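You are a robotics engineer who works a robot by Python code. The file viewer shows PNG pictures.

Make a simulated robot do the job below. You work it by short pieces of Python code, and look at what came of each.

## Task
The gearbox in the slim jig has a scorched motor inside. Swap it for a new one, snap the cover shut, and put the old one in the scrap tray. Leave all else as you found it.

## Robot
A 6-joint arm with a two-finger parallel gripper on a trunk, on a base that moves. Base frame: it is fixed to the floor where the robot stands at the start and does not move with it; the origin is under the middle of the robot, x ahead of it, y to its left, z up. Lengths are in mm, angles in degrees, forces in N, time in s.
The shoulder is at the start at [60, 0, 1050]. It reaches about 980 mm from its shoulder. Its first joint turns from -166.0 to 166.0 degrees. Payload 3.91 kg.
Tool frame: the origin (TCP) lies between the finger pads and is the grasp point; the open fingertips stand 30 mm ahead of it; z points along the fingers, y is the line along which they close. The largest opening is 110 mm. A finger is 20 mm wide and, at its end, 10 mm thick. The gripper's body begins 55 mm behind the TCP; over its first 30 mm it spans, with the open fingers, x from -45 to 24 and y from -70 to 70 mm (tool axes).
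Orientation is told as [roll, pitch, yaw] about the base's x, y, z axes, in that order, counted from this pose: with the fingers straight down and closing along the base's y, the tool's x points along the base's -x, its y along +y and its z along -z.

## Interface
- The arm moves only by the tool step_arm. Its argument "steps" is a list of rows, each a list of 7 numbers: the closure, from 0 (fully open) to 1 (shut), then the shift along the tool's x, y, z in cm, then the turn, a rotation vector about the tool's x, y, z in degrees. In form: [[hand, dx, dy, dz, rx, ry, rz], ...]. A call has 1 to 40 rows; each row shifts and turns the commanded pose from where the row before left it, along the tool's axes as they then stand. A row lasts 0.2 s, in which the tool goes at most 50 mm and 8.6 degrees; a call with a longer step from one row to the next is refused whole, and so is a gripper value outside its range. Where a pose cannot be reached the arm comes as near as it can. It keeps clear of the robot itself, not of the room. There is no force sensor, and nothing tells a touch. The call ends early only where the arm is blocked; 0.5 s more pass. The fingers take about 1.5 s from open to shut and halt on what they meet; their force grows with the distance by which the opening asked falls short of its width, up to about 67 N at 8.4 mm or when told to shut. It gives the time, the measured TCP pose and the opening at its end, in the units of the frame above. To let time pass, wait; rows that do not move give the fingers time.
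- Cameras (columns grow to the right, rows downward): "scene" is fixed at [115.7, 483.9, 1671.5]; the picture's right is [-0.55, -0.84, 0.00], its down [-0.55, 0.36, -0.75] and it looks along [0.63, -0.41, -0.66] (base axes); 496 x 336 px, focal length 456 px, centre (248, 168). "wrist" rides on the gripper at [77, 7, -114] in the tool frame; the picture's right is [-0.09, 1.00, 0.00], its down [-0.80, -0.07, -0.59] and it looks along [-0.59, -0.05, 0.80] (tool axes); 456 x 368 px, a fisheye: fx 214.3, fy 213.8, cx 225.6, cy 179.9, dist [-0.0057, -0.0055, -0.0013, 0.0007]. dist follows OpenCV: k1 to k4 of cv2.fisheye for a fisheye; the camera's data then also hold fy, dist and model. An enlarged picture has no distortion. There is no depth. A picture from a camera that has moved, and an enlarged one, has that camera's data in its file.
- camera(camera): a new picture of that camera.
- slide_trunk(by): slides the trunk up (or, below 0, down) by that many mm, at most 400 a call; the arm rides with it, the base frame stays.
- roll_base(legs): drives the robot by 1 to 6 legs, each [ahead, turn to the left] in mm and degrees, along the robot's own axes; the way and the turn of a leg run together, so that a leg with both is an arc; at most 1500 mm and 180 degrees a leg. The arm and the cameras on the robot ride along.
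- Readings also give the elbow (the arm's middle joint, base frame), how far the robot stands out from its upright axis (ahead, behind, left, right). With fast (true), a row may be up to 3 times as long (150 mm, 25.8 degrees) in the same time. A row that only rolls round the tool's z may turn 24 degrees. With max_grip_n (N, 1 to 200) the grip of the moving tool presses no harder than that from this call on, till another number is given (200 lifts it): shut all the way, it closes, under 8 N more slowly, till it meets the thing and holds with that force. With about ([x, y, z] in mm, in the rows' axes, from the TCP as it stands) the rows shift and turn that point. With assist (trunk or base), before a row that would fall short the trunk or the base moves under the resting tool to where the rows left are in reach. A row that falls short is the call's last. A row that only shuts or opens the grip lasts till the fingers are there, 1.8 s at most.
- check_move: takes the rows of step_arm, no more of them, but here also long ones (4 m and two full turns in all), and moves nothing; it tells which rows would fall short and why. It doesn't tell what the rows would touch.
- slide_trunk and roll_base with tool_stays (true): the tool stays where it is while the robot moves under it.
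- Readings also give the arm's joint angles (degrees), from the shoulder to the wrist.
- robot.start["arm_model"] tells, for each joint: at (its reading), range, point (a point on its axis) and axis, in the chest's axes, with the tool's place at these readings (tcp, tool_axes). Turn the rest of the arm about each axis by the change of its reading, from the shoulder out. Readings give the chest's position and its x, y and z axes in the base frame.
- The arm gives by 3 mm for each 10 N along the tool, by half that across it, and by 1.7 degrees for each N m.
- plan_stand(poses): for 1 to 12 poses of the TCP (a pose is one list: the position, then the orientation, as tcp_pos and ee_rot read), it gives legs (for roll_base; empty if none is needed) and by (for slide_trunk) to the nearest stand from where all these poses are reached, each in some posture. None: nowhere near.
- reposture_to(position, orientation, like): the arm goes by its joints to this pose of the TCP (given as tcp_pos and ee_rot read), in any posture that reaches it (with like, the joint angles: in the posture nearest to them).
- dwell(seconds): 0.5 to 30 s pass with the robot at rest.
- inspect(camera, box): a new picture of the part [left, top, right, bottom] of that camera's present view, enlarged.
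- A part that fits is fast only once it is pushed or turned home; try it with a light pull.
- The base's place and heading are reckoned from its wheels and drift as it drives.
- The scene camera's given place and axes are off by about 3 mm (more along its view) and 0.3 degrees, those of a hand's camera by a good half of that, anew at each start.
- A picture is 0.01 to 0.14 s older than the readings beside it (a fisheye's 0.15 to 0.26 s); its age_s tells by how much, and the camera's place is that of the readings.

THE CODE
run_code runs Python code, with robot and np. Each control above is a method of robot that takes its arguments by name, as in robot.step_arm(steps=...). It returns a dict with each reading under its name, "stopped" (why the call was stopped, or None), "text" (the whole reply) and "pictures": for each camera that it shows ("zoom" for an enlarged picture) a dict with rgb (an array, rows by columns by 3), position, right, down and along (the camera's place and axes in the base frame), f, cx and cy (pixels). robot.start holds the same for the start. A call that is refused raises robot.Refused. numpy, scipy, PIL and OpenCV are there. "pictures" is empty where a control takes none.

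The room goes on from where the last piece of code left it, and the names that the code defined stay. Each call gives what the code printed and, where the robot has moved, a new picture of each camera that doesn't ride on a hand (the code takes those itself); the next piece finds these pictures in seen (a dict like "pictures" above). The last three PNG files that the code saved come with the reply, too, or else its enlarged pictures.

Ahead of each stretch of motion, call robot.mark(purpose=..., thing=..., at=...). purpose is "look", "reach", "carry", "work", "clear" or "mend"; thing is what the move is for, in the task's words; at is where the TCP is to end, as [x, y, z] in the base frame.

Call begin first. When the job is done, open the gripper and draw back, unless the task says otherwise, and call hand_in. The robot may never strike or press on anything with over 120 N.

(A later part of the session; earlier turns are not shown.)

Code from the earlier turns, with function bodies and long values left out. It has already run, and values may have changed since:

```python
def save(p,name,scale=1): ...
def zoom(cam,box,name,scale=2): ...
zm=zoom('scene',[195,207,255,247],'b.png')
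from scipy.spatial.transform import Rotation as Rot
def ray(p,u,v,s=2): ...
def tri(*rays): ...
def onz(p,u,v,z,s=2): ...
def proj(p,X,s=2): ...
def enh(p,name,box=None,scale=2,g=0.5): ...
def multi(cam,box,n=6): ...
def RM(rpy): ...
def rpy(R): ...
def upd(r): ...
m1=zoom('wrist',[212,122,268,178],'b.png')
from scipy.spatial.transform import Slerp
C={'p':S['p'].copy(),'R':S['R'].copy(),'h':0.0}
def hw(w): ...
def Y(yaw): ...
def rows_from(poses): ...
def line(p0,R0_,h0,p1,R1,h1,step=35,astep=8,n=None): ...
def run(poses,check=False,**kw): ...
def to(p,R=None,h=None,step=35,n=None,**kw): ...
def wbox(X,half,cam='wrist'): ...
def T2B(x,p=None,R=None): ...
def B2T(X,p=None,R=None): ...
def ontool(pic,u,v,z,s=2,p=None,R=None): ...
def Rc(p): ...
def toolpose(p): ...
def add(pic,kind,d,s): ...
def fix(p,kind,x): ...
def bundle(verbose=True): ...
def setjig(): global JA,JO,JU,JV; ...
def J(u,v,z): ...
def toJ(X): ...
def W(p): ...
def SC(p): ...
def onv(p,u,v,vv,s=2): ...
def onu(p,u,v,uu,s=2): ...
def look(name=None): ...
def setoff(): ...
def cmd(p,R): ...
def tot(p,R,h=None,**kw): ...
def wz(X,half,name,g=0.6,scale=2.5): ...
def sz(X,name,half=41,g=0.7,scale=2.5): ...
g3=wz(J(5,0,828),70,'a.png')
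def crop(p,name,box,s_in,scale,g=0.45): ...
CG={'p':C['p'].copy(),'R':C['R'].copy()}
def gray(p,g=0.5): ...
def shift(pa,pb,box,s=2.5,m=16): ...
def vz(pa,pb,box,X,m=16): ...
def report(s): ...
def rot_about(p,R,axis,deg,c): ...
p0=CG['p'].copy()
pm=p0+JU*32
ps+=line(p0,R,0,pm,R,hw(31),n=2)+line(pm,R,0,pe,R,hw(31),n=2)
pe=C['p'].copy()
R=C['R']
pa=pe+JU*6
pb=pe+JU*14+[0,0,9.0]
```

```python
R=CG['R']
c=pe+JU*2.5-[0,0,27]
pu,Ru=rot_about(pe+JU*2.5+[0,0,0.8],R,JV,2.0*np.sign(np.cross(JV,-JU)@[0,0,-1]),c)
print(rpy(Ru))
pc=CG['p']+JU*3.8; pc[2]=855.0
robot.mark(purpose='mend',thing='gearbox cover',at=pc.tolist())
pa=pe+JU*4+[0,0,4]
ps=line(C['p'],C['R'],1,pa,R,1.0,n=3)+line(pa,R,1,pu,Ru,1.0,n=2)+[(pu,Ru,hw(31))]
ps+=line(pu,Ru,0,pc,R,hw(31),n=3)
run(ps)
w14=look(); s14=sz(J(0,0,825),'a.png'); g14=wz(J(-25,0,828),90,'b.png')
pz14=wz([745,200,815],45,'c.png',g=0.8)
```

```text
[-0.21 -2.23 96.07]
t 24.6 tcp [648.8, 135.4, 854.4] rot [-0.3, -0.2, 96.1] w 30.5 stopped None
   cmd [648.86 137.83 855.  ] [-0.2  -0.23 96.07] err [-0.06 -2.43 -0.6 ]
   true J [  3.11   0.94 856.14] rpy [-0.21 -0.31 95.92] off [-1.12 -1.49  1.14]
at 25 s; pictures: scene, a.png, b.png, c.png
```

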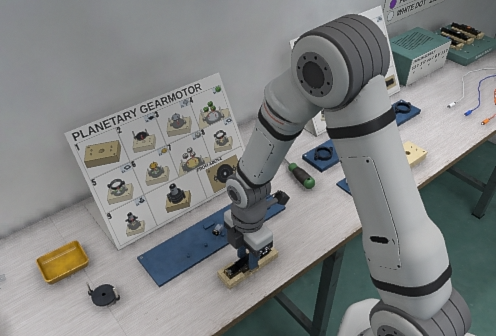

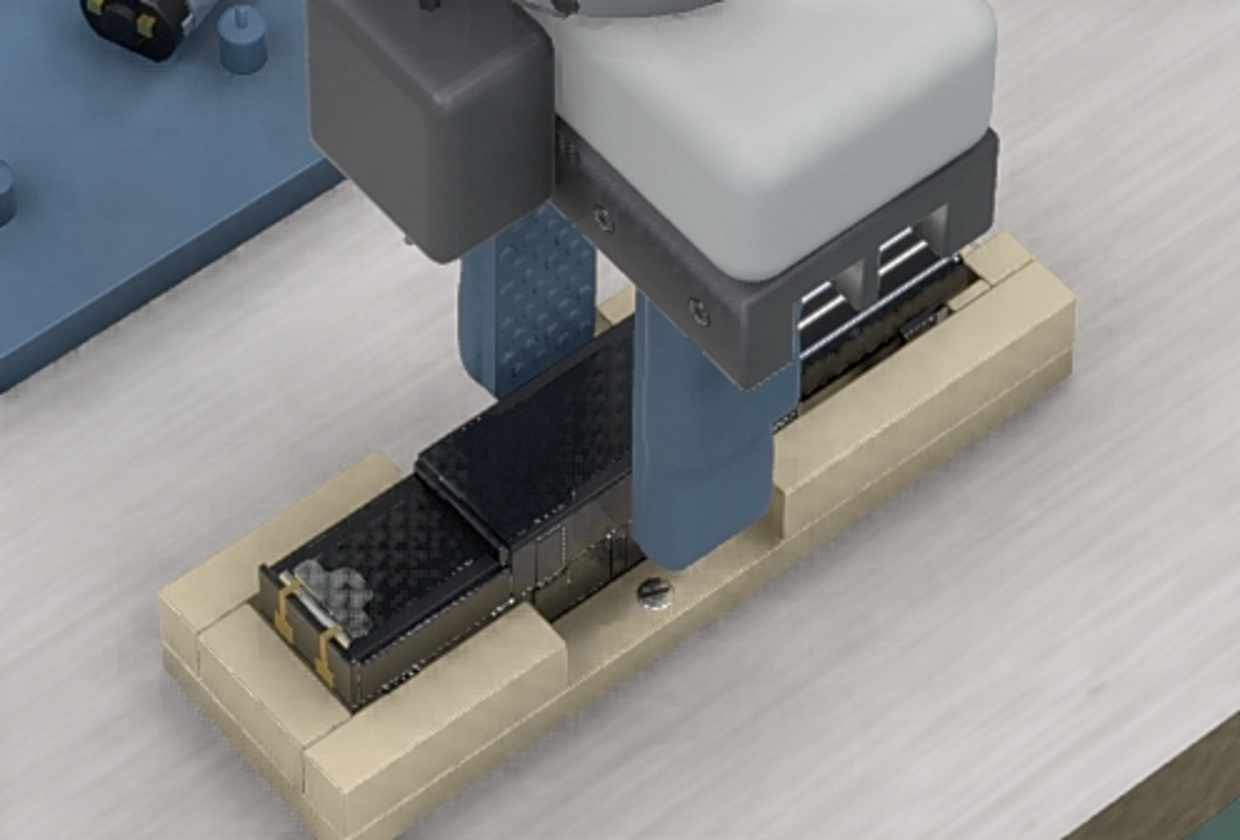

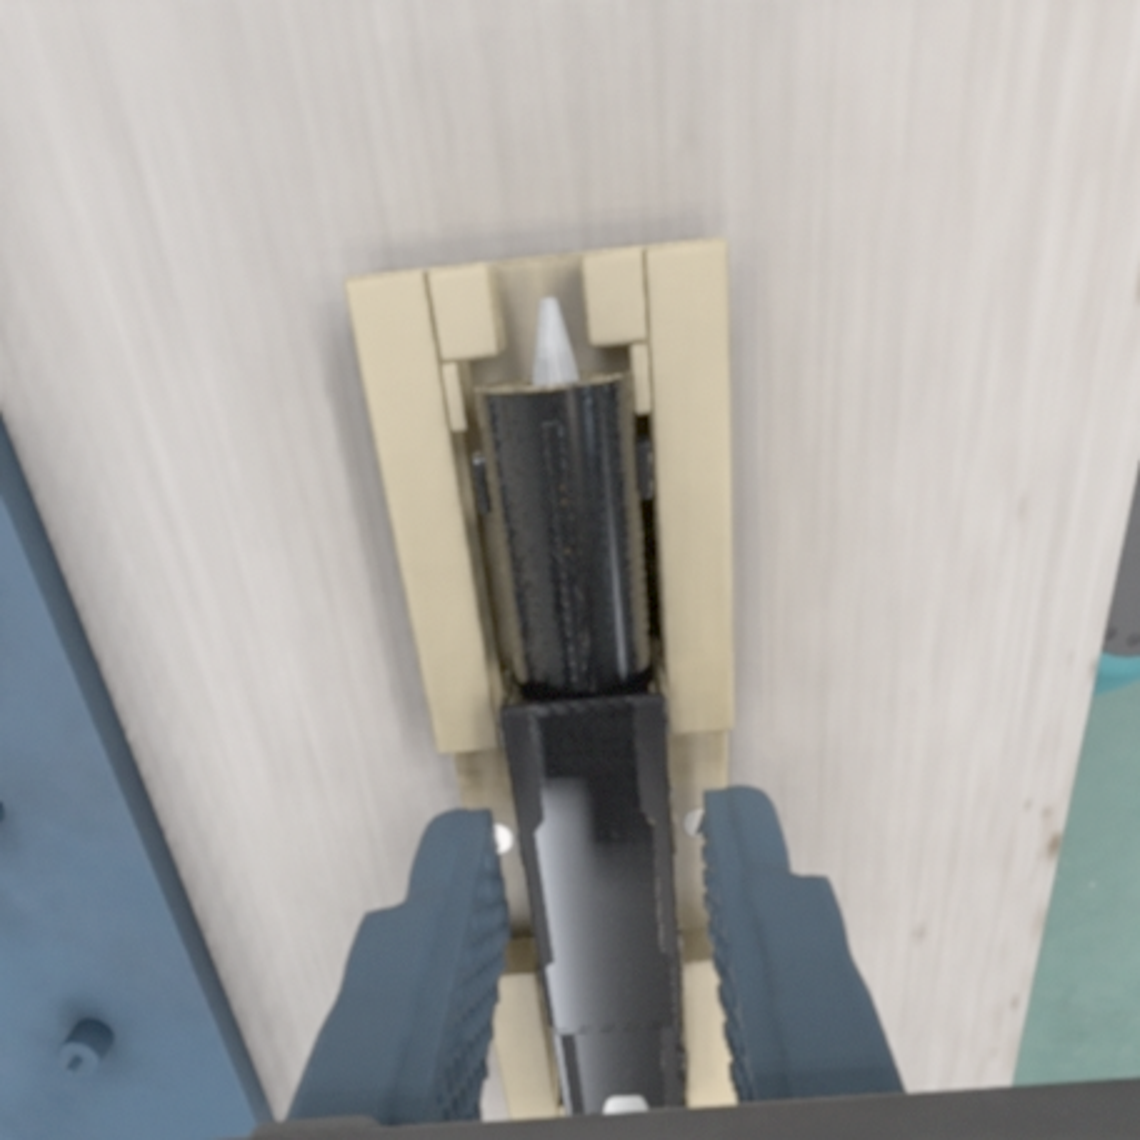

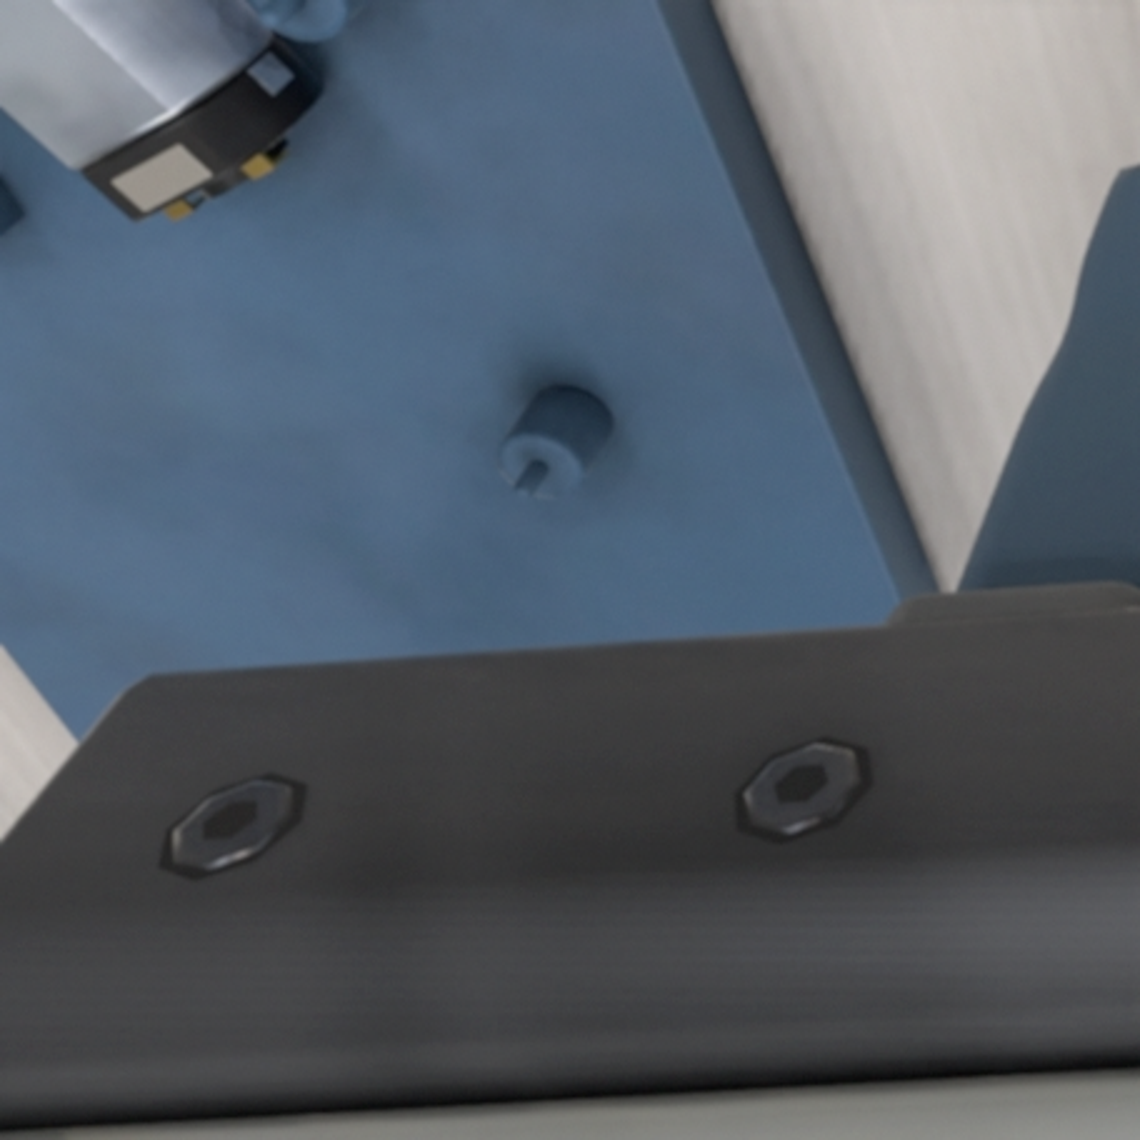

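```python
R=CG['R']
pc=C['p']+JU*16.0
robot.mark(purpose='work',thing='gearbox cover',at=(pc+[0,0,5]).tolist())
def Rz(d): return Rot.from_euler('z',d,degrees=True).as_matrix()
p1=pc-JU*1.0
ps=line(C['p'],R,0,pc,R,hw(31),n=1)+[(pc,R,hw(31)),(pc,R,1.0)]+line(pc,R,1,p1,Rz(-5.5)@R,1.0,n=3)+line(p1,Rz(-5.5)@R,1,p1+[0,0,5],Rz(-7.5)@R,1.0,n=4)
run(ps,max_grip_n=67)
PC=pc.copy()
w15=look(); s15=sz(J(0,0,825),'a.png'); g15=wz(J(-15,0,828),90,'b.png')
```

```text
t 27.2 tcp [647.3, 151.3, 857.6] rot [-0.3, -0.4, 91.8] w 21.9 stopped None
   cmd [647.34 152.75 860.  ] [-0.2  -0.23 88.57] err [-0.04 -1.45 -2.4 ]
   true J [ 19.16  -1.33 859.88] rpy [-0.19 -0.48 91.66] off [ 1.03 -0.21 -0.12]
at 27 s; pictures: scene, a.png, b.png
```

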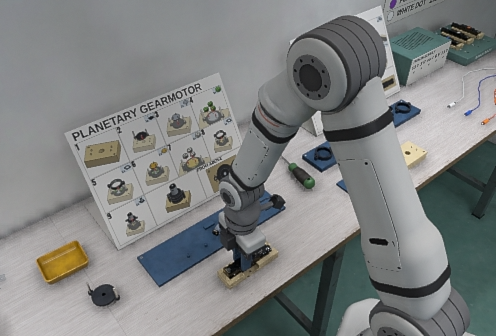

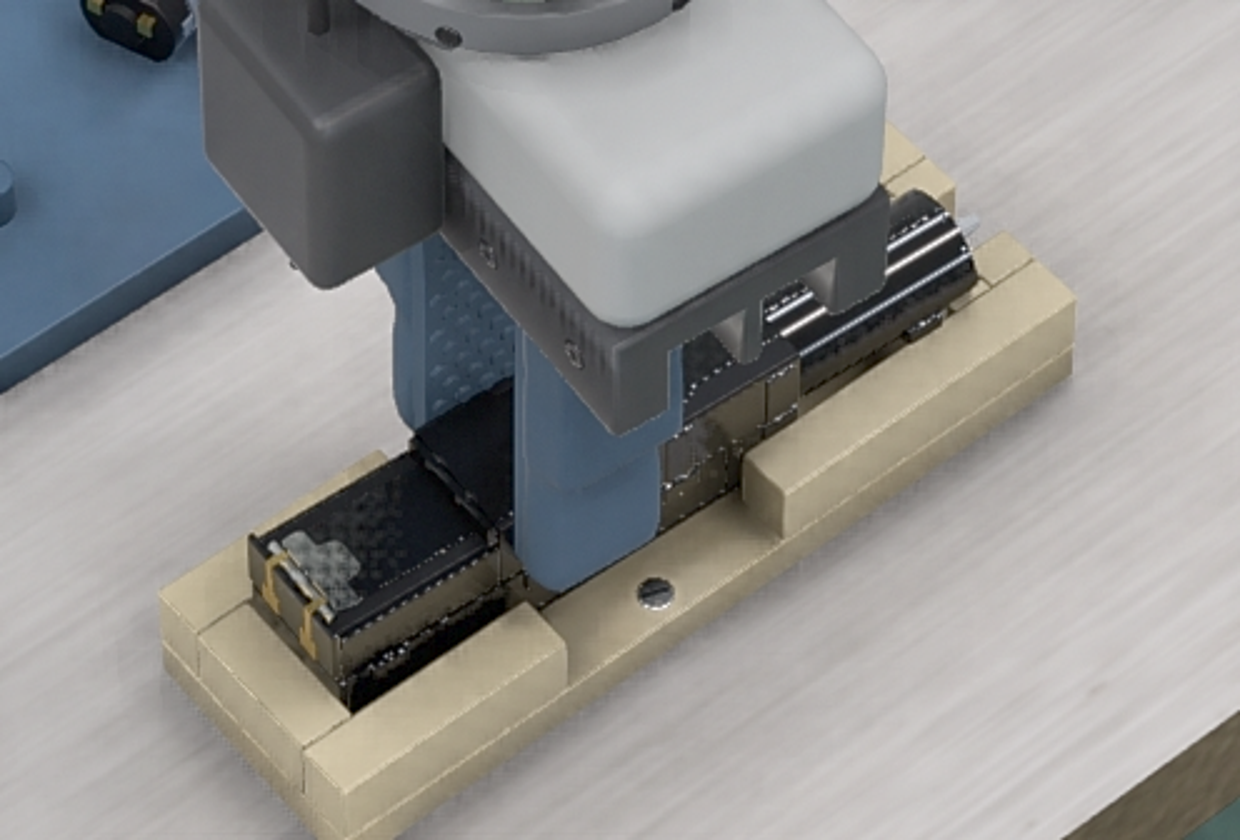

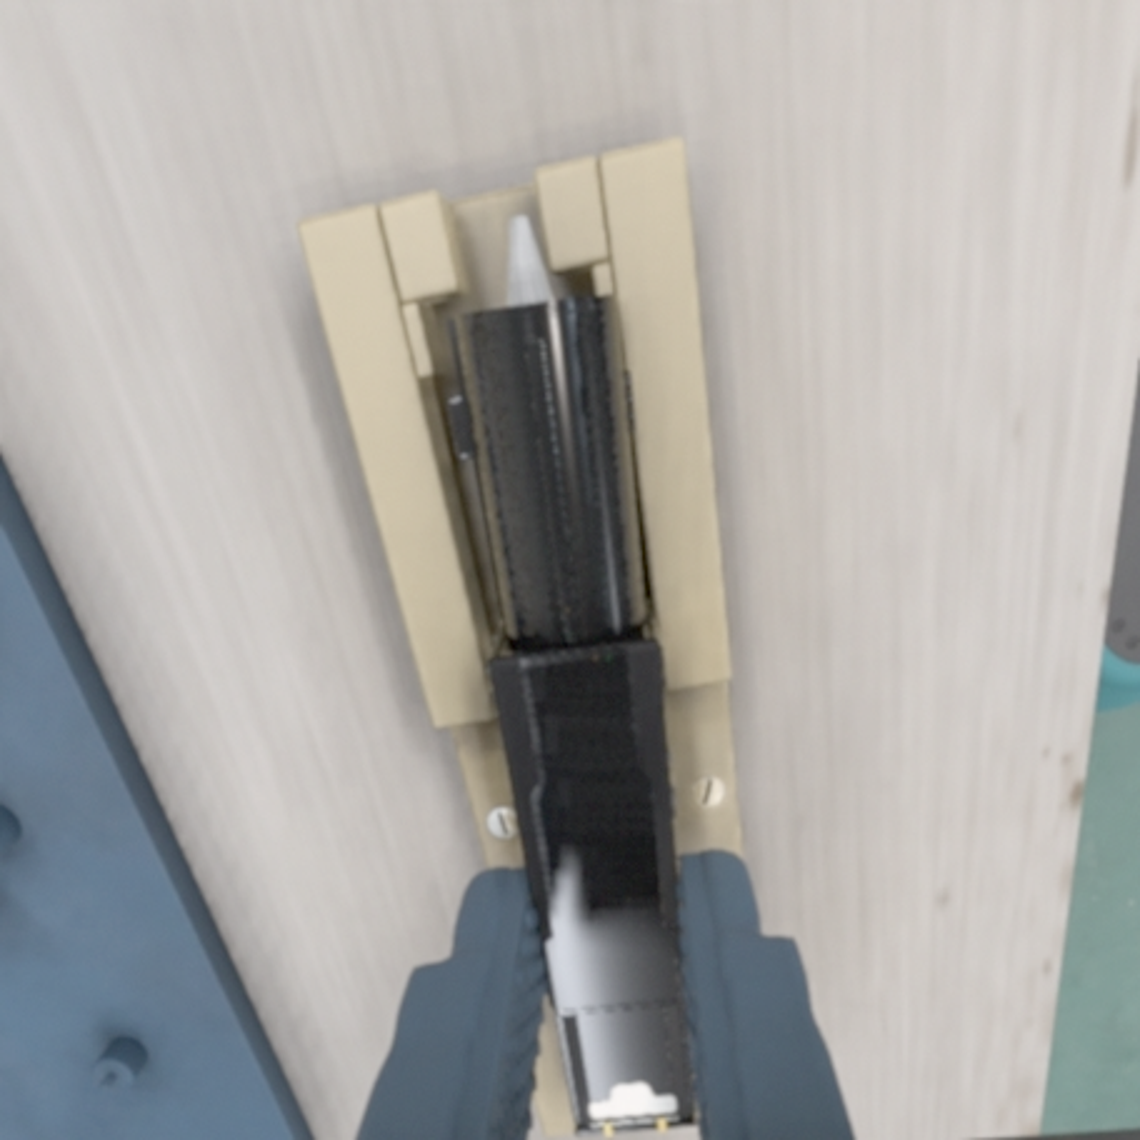

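```python
sp=sz([745,214,812],'a.png',g=0.8)
wp=wz([747,190,815],40,'b.png',g=0.8)
save(w15,'c.png',2)
```

```text
at 27 s; pictures: a.png, b.png, c.png
```

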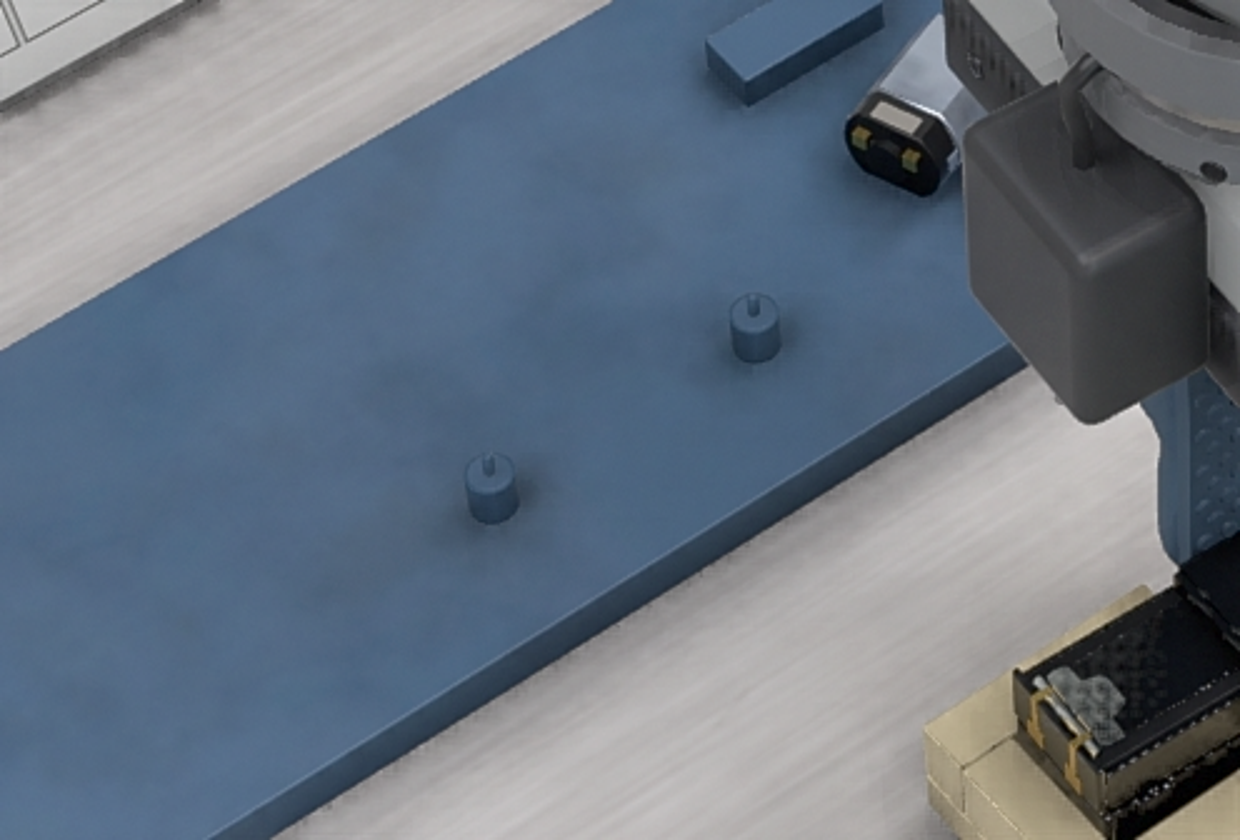

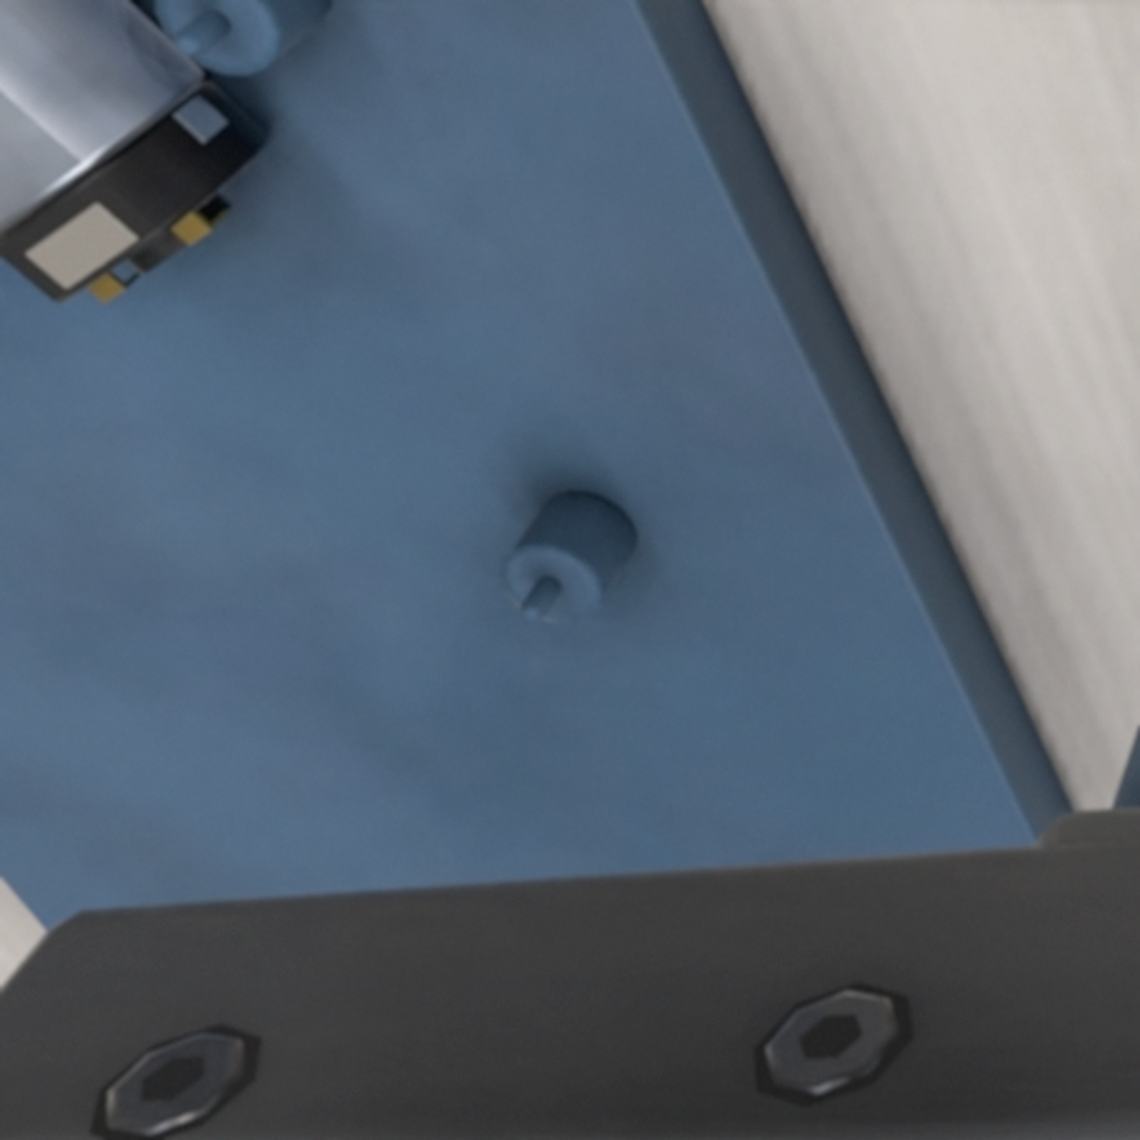

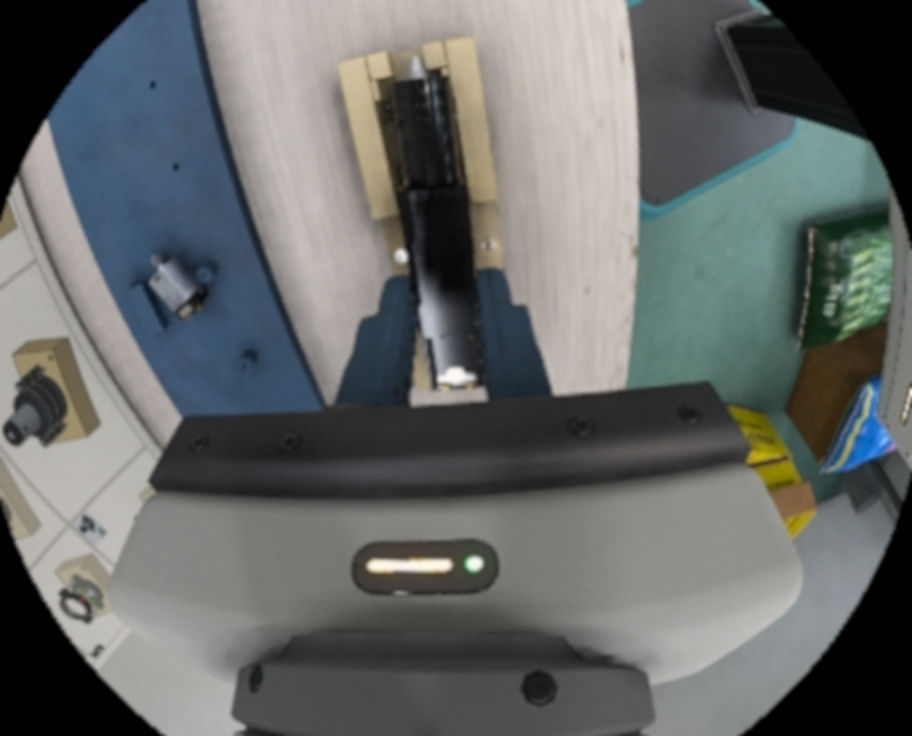

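```python
for w_,uvt,uvb,uvp in ((wp,(554,583),(589,531),(534,611)),(pz14,(542,467),(572,419),(524,489))):
    print('peg2 top',*tri(ray(SC(sp),755,313,2.5),ray(W(w_),*uvt,2.5)),'base',*tri(ray(SC(sp),756,342,2.5),ray(W(w_),*uvb,2.5)),'pin',*tri(ray(SC(sp),753,298,2.5),ray(W(w_),*uvp,2.5)))
print('peg3 top',*tri(ray(SC(zm),460,445),ray(W(m1),508,286)))
zt_=817.5
PG2=onz(SC(sp),755,313,zt_,2.5); PG1=onz(SC(sp),490,472,zt_,2.5); print(PG1,PG2,np.linalg.norm(PG1-PG2))
print('dia',np.linalg.norm(onz(SC(sp),730,313,zt_,2.5)-onz(SC(sp),780,313,zt_,2.5)))
print('label',*tri(ray(SC(sp),896,116,2.5),ray(W(wp),82,246,2.5)),*tri(ray(SC(sp),896,116,2.5),ray(W(m1),572,485)))
```

```text
peg2 top [749.1  189.01 817.88] [0.94, 0.94] base [749.39 189.2  810.39] [0.9, 0.9] pin [749.19 189.05 821.54] [0.95, 0.95]
peg2 top [749.7  188.48 815.98] [0.3, 0.3] base [750.07 188.61 808.37] [0.24, 0.24] pin [749.98 188.43 819.35] [0.27, 0.27]
peg3 top [753.97 139.02 816.77] [0.14, 0.14]
[743.29 238.63 817.5 ] [748.21 189.04 817.5 ] 49.82699752322967
dia 7.910238624332342
label [766.69 152.57 824.78] [0.82, 0.82] [766.29 152.3  823.54] [0.27, 0.27]
at 27 s; pictures: none, as the robot has not moved
```

```python
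def intool(pic,u,v,z,s=2.5):
    tp,tR=toolpose(pic); return ontool(W(pic),u,v,z,s,tp,tR)
for uv in [(492,659),(657,641)]: print(intool(g15,*uv,856.2-834))
PGC=np.array([746.4,213.5,0]); 
OFFP=np.array([-0.6,-0.7,1.3])
th=50.0; Rb=Rz(th-95.8)@CG['R']
ub=np.array([np.cos(np.radians(58.6)),np.sin(np.radians(58.6)),0])
pbd=PGC+ub*6.0-OFFP; pbd[2]=856.0
def bez(P,n,ease=True):
    P=np.array(P,float); ts=np.linspace(0,1,400); Q=[]
    for t in ts:
        q=P.copy()
        while len(q)>1: q=q[:-1]*(1-t)+q[1:]*t
        Q.append(q[0])
    Q=np.array(Q); L=np.r_[0,np.cumsum(np.linalg.norm(np.diff(Q,axis=0),axis=1))]
    f=np.arange(1,n+1)/n
    if ease: f=0.45*f+0.55*(0.5-0.5*np.cos(np.pi*f))
    return [np.array([np.interp(x*L[-1],L,Q[:,k]) for k in range(3)]) for x in f],f
def arc(P,Ra,Rb_,h,n):
    pts,f=bez(P,n); sl=Slerp([0,1],Rot.from_matrix([Ra,Rb_]))
    return [(p,sl(k/n).as_matrix(),h) for k,p in enumerate(pts,1)]
robot.mark(purpose='carry',thing='gearbox',at=(pbd+[0,0,17]).tolist())
R=CG['R']; p1=PC-JU*1.5+[0,0,4]; p2=p1+[0,0,14]
ps=line(C['p'],C['R'],1,p1,R,1.0,n=2)+line(p1,R,1,p2,R,1.0,n=2)+arc([p2,p2+[0,0,18],pbd+[0,0,36],pbd+[0,0,17]],R,Rb,1.0,7)
run(ps)
w16=look(); s16=sz([745,214,820],'a.png'); g16=wz([742,208,820],85,'b.png')
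```

```text
[ 42.8  -11.49  22.2 ]
[43.15 10.21 22.2 ]
t 29.9 tcp [749.3, 218.5, 873.9] rot [-0.4, -0.4, 50.5] w 21.8 stopped None
   cmd [750.13 219.32 873.  ] [-0.2  -0.23 50.27] err [-0.83 -0.82  0.9 ]
   true J [  74.19 -107.74  873.39] rpy [-0.31 -0.26 50.33] off [-1.46 -1.26  0.39]
at 30 s; pictures: scene, a.png, b.png
```

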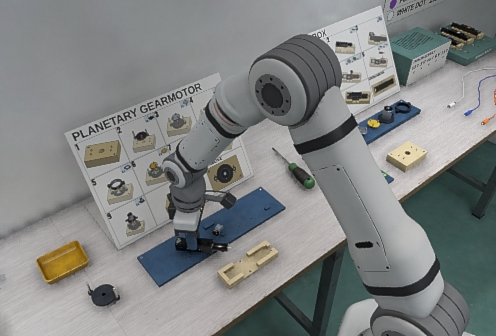

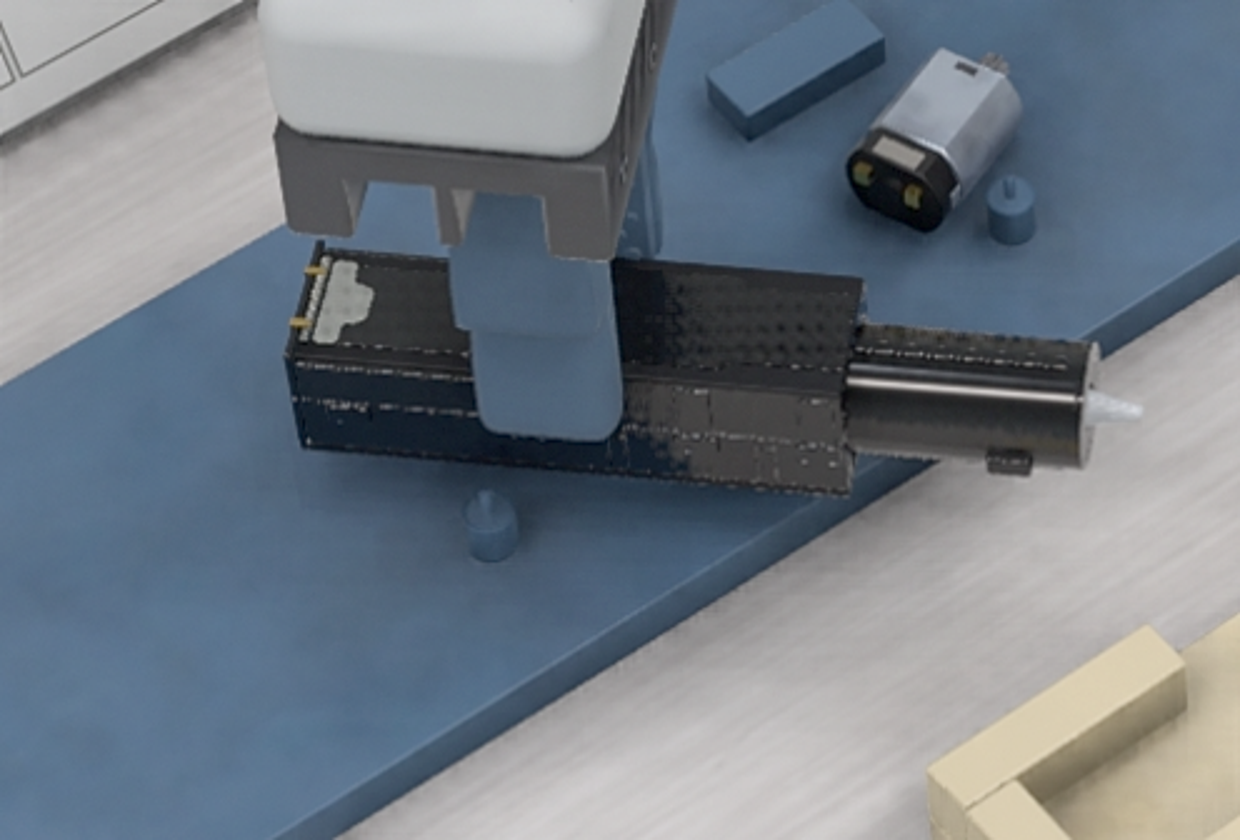

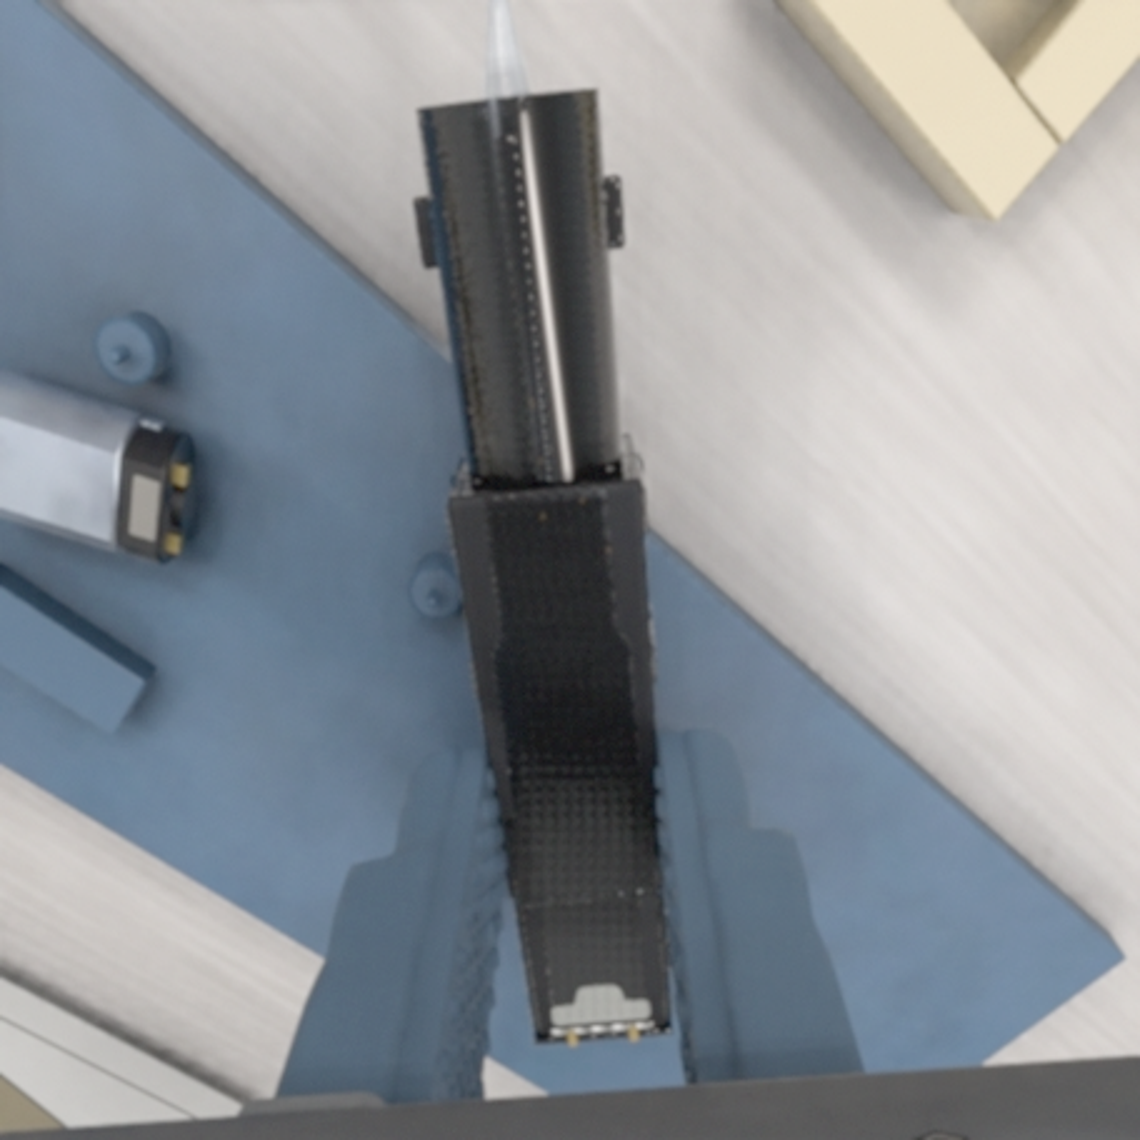

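```python
tp,tR=toolpose(g16)
P2=onz(W(g16),436,592,816.8,2.5); P3=onz(W(g16),129,349,816.8,2.5); print(P2,P3,B2T(P2,tp,tR))
P1=P2+(P2-P3); print(P1,B2T(P1,tp,tR))
for uv in [(450,497),(642,481),(537,1042),(671,1030)]: print(intool(g16,*uv,22.2))
print(tri(ray(SC(s16),1011,193,2.5),ray(W(g16),129,349,2.5)))
print(tri(ray(SC(s16),864,280,2.5),ray(W(g16),450,497,2.5)))
```

```text
[749.33 187.86 816.8 ] [753.95 138.57 816.8 ] [ 23.08 -19.49  56.59]
[744.71 237.15 816.8 ] [-11.91  15.53  56.56]
[ 43.96 -10.45  22.2 ]
[43.77 11.21 22.2 ]
[-36.25  -9.85  22.2 ]
[-35.62  10.93  22.2 ]
(array([754.  , 138.84, 817.08]), [0.27, 0.27])
(array([730.3 , 178.09, 845.43]), [0.06, 0.06])
at 30 s; pictures: none, as the robot has not moved
```

```python
def ony(pic,u,v,y,tp,tR,s=2.5):
    o,d=ray(pic,u,v,s); o=tR.T@(o-tp); d=tR.T@d; return o+d*(y-o[1])/d[1]
for n,uv in [('bot rear',(305,447)),('bot front',(850,493)),('seam rear',(297,398)),('seam front',(840,443)),('top rear',(292,364)),('top front',(846,392)),('finger',(487,430)),('finger',(615,437))]:
    print(n,ony(SC(s16),*uv,11.2 if n!='finger' else 19,tp,tR))
print('tip',ony(SC(s16),1141,411,0,tp,tR))
```

```text
bot rear [-42.16  11.2   52.91]
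bot front [43.13 11.2  51.38]
seam rear [-42.15  11.2   40.88]
seam front [42.2  11.2  39.25]
top rear [-42.05  11.2   32.62]
top front [43.77 11.2  26.69]
finger [-10.26  19.    34.02]
finger [ 9.51 19.   32.75]
tip [86.78  0.   39.02]
at 30 s; pictures: none, as the robot has not moved
```

```python
def depth_from_width(pic,a,b,w=22.3,s=2.5):
    zs=np.linspace(10,45,351); ws=[np.linalg.norm(intool(pic,*a,z,s)-intool(pic,*b,z,s)) for z in zs]
    z=np.interp(w,ws,zs); return intool(pic,*a,z,s),intool(pic,*b,z,s)
print('g3',*depth_from_width(g3,(397,334),(651,314)))
print('g14',*depth_from_width(g14,(502,709),(664,695)))
print('g15',*depth_from_width(g15,(492,659),(657,641)))
print('g16',*depth_from_width(g16,(450,497),(642,481)))
crop(s16,'a.png',[270,220,880,520],2.5,5)
crop(s15,'b.png',[240,380,700,720],2.5,7)
```

```text
g3 [ 24.82 -11.17  21.13] [24.7  11.13 21.13]
g14 [ 26.81 -11.29  23.93] [26.83 11.01 23.93]
g15 [ 41.93 -12.04  25.89] [42.29 10.26 25.89]
g16 [ 43.05 -11.01  26.19] [42.86 11.29 26.19]
at 30 s; pictures: a.png, b.png
```

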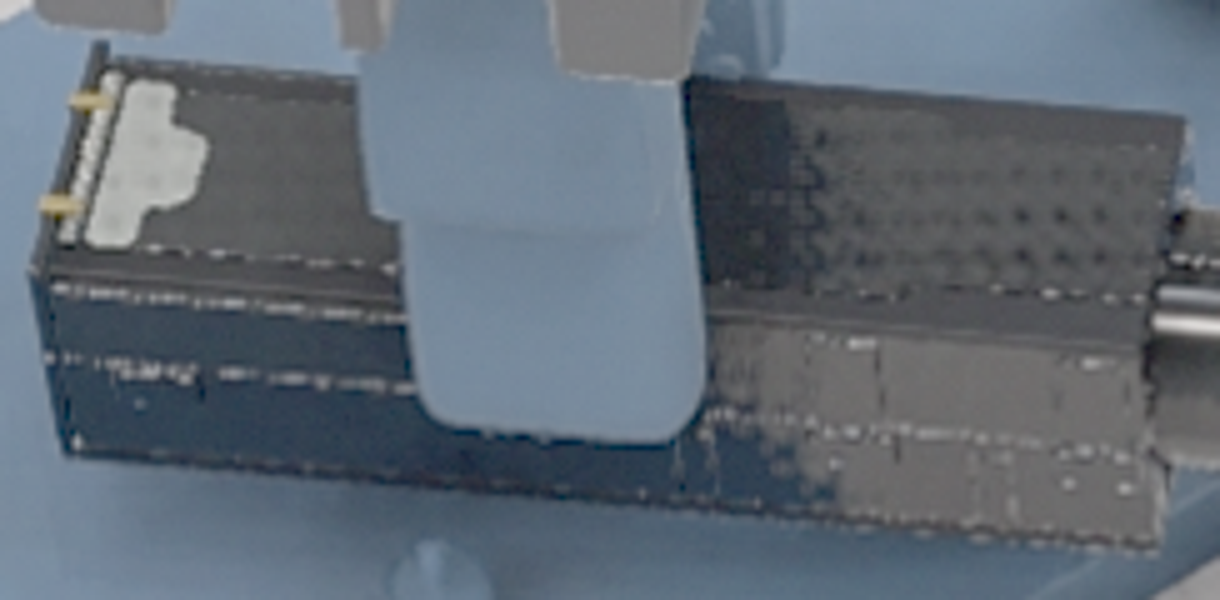

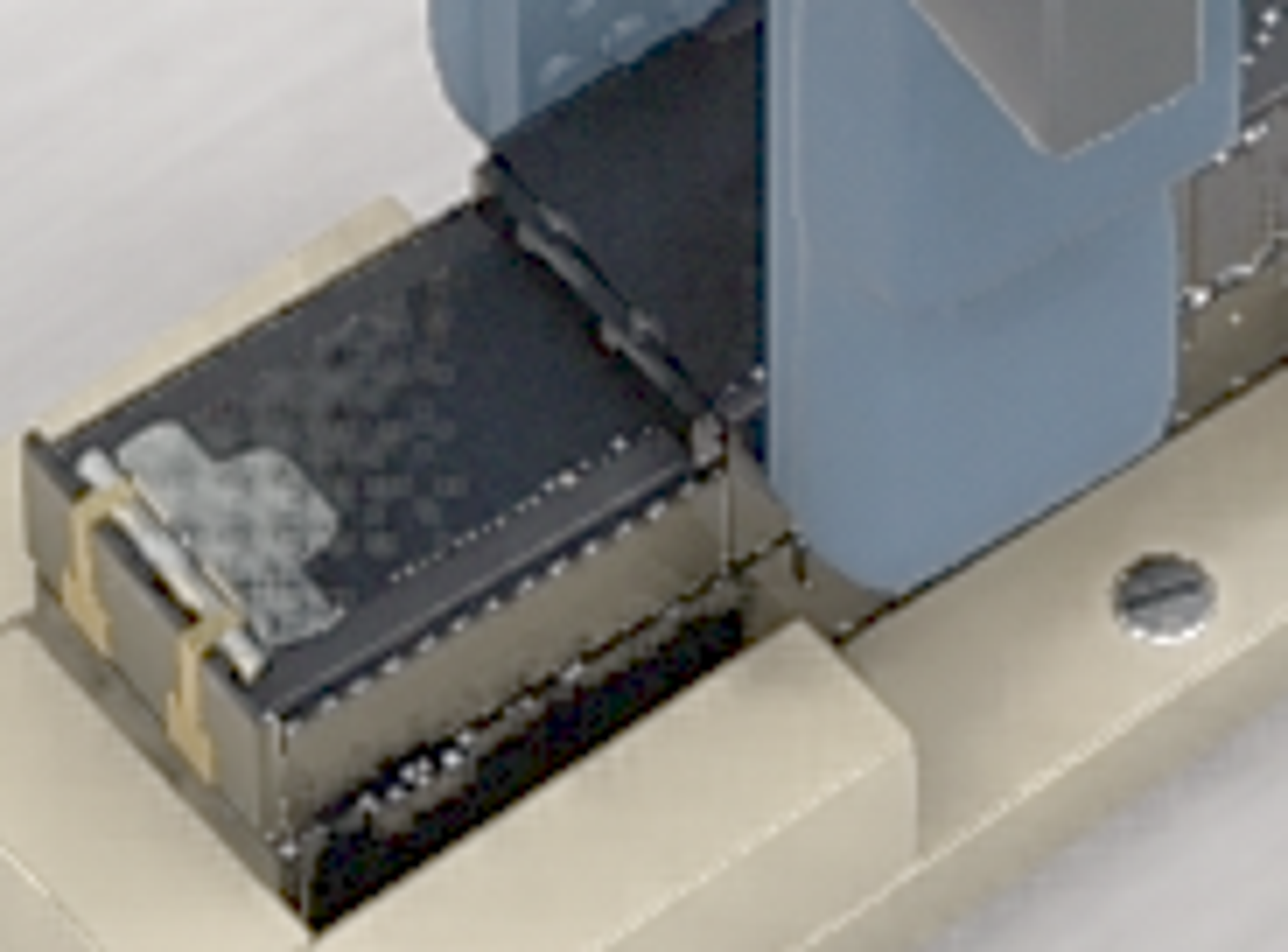

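```python
R=C['R']
pd=C['p']+R@np.array([-4.0,-2.1,0]); pd[2]=858.8
pg2=pd+R@np.array([9.6,0,0]); pg2[2]=853.6
robot.mark(purpose='carry',thing='gearbox',at=pd.tolist())
pm=pd.copy(); pm[2]=870
ps=line(C['p'],R,1,pm,R,1.0,n=1)+line(pm,R,1,pd,R,1.0,n=3)+[(pd,R,1.0),(pd,R,hw(29))]+line(pd,R,0,pg2,R,hw(29),n=2)
run(ps)
w17=look(); s17=sz([745,214,820],'a.png'); g17=wz([742,208,820],85,'b.png')
```

```text
t 32.5 tcp [747.0, 212.4, 854.5] rot [-0.2, -0.4, 50.6] w 28.8 stopped None
   cmd [748.16 213.67 853.6 ] [-0.2  -0.23 50.27] err [-1.16 -1.27  0.9 ]
   true J [  68.89 -104.84  854.18] rpy [-0.2  -0.26 50.42] off [-1.85 -1.18  0.58]
at 32 s; pictures: scene, a.png, b.png
```

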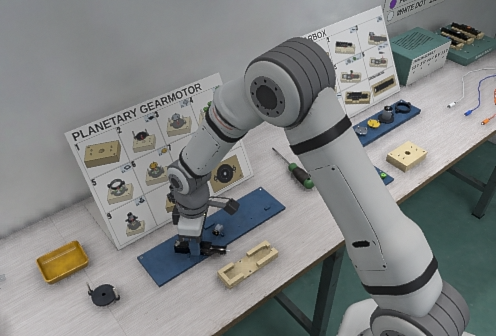

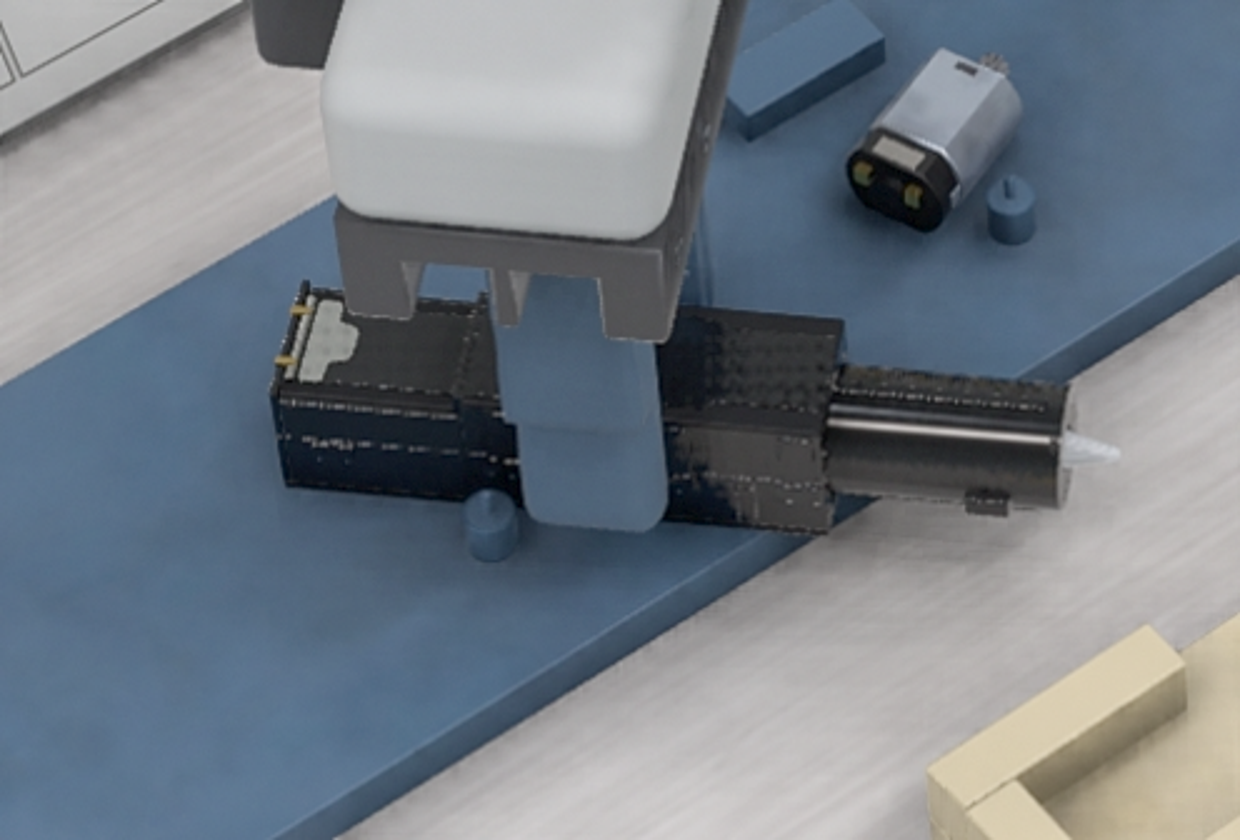

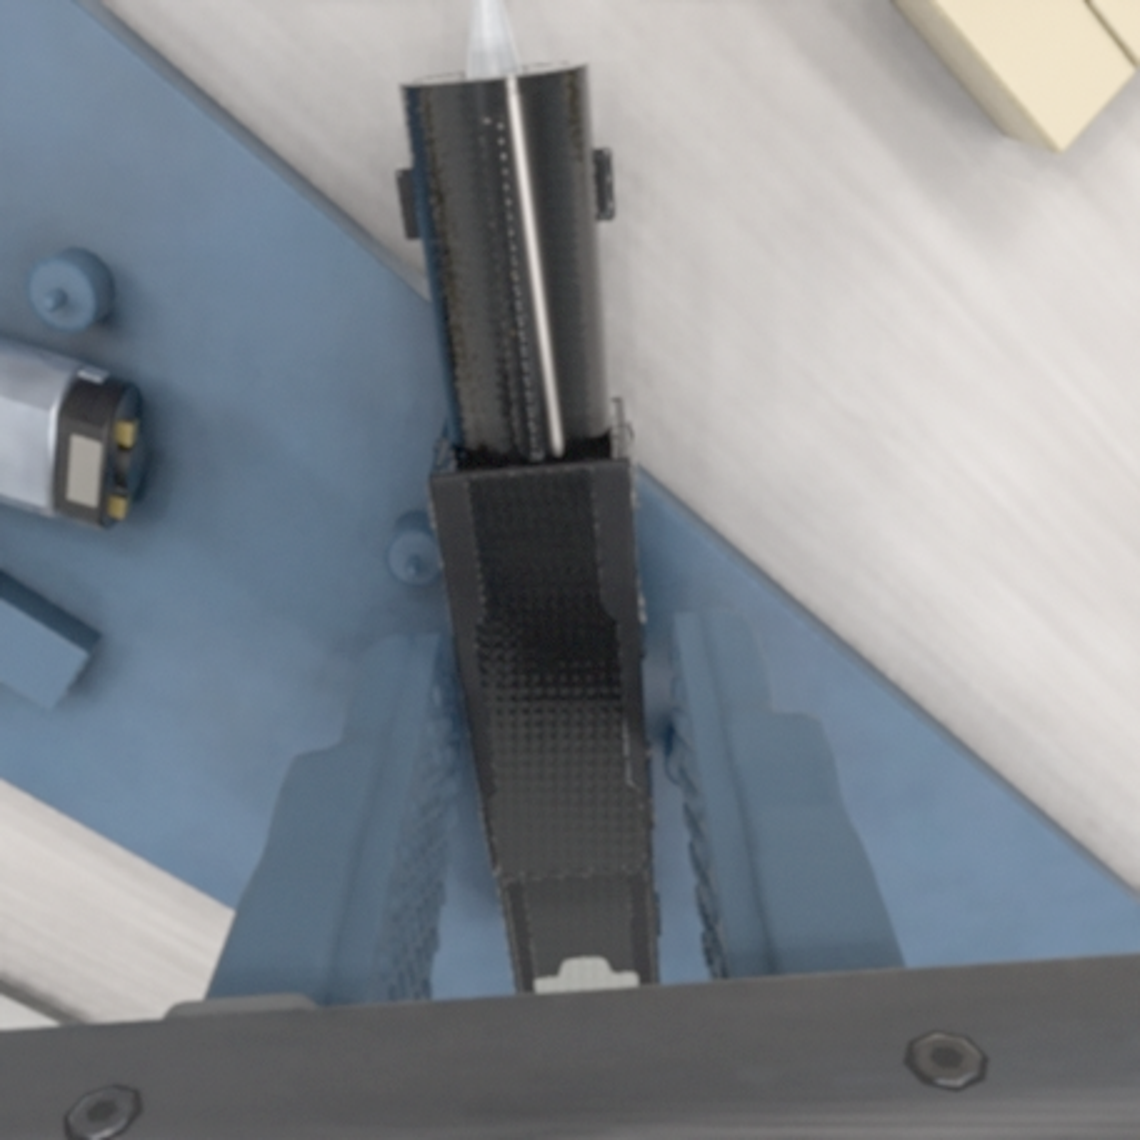

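```python
print('cover',*depth_from_width(g17,(430,477),(629,458)))
tp,tR=toolpose(g17); print('peg2',B2T(onz(W(g17),414,558,816.8,2.5),tp,tR))
R=C['R']; PB=C['p'].copy(); RB=R.copy()
robot.mark(purpose='work',thing='gearbox cover',at=(PB+[0,0,6]).tolist())
ps=[(PB,R,1.0)]+line(PB,R,1,PB,Rz(7)@R,1.0,n=2)+line(PB,Rz(7)@R,1,PB,Rz(11)@R,1.0,n=3)+line(PB,Rz(11)@R,1,PB+[0,0,6],Rz(12)@R,1.0,n=4)
run(ps,max_grip_n=67)
w18=look(); s18=sz([745,214,820],'a.png'); g18=wz([742,208,820],85,'b.png')
```

```text
cover [ 33.09 -11.78  20.  ] [33.27 10.52 20.  ]
peg2 [ 17.26 -18.24  37.37]
t 35.1 tcp [747.4, 212.7, 854.9] rot [-0.1, -0.1, 60.1] w 21.7 stopped None
   cmd [748.16 213.67 859.6 ] [-0.2  -0.23 62.27] err [-0.76 -0.97 -4.7 ]
   true J [  70.2  -105.32  855.36] rpy [ 0.08 -0.05 60.1 ] off [-1.5   0.18 -4.24]
at 35 s; pictures: scene, a.png, b.png
```

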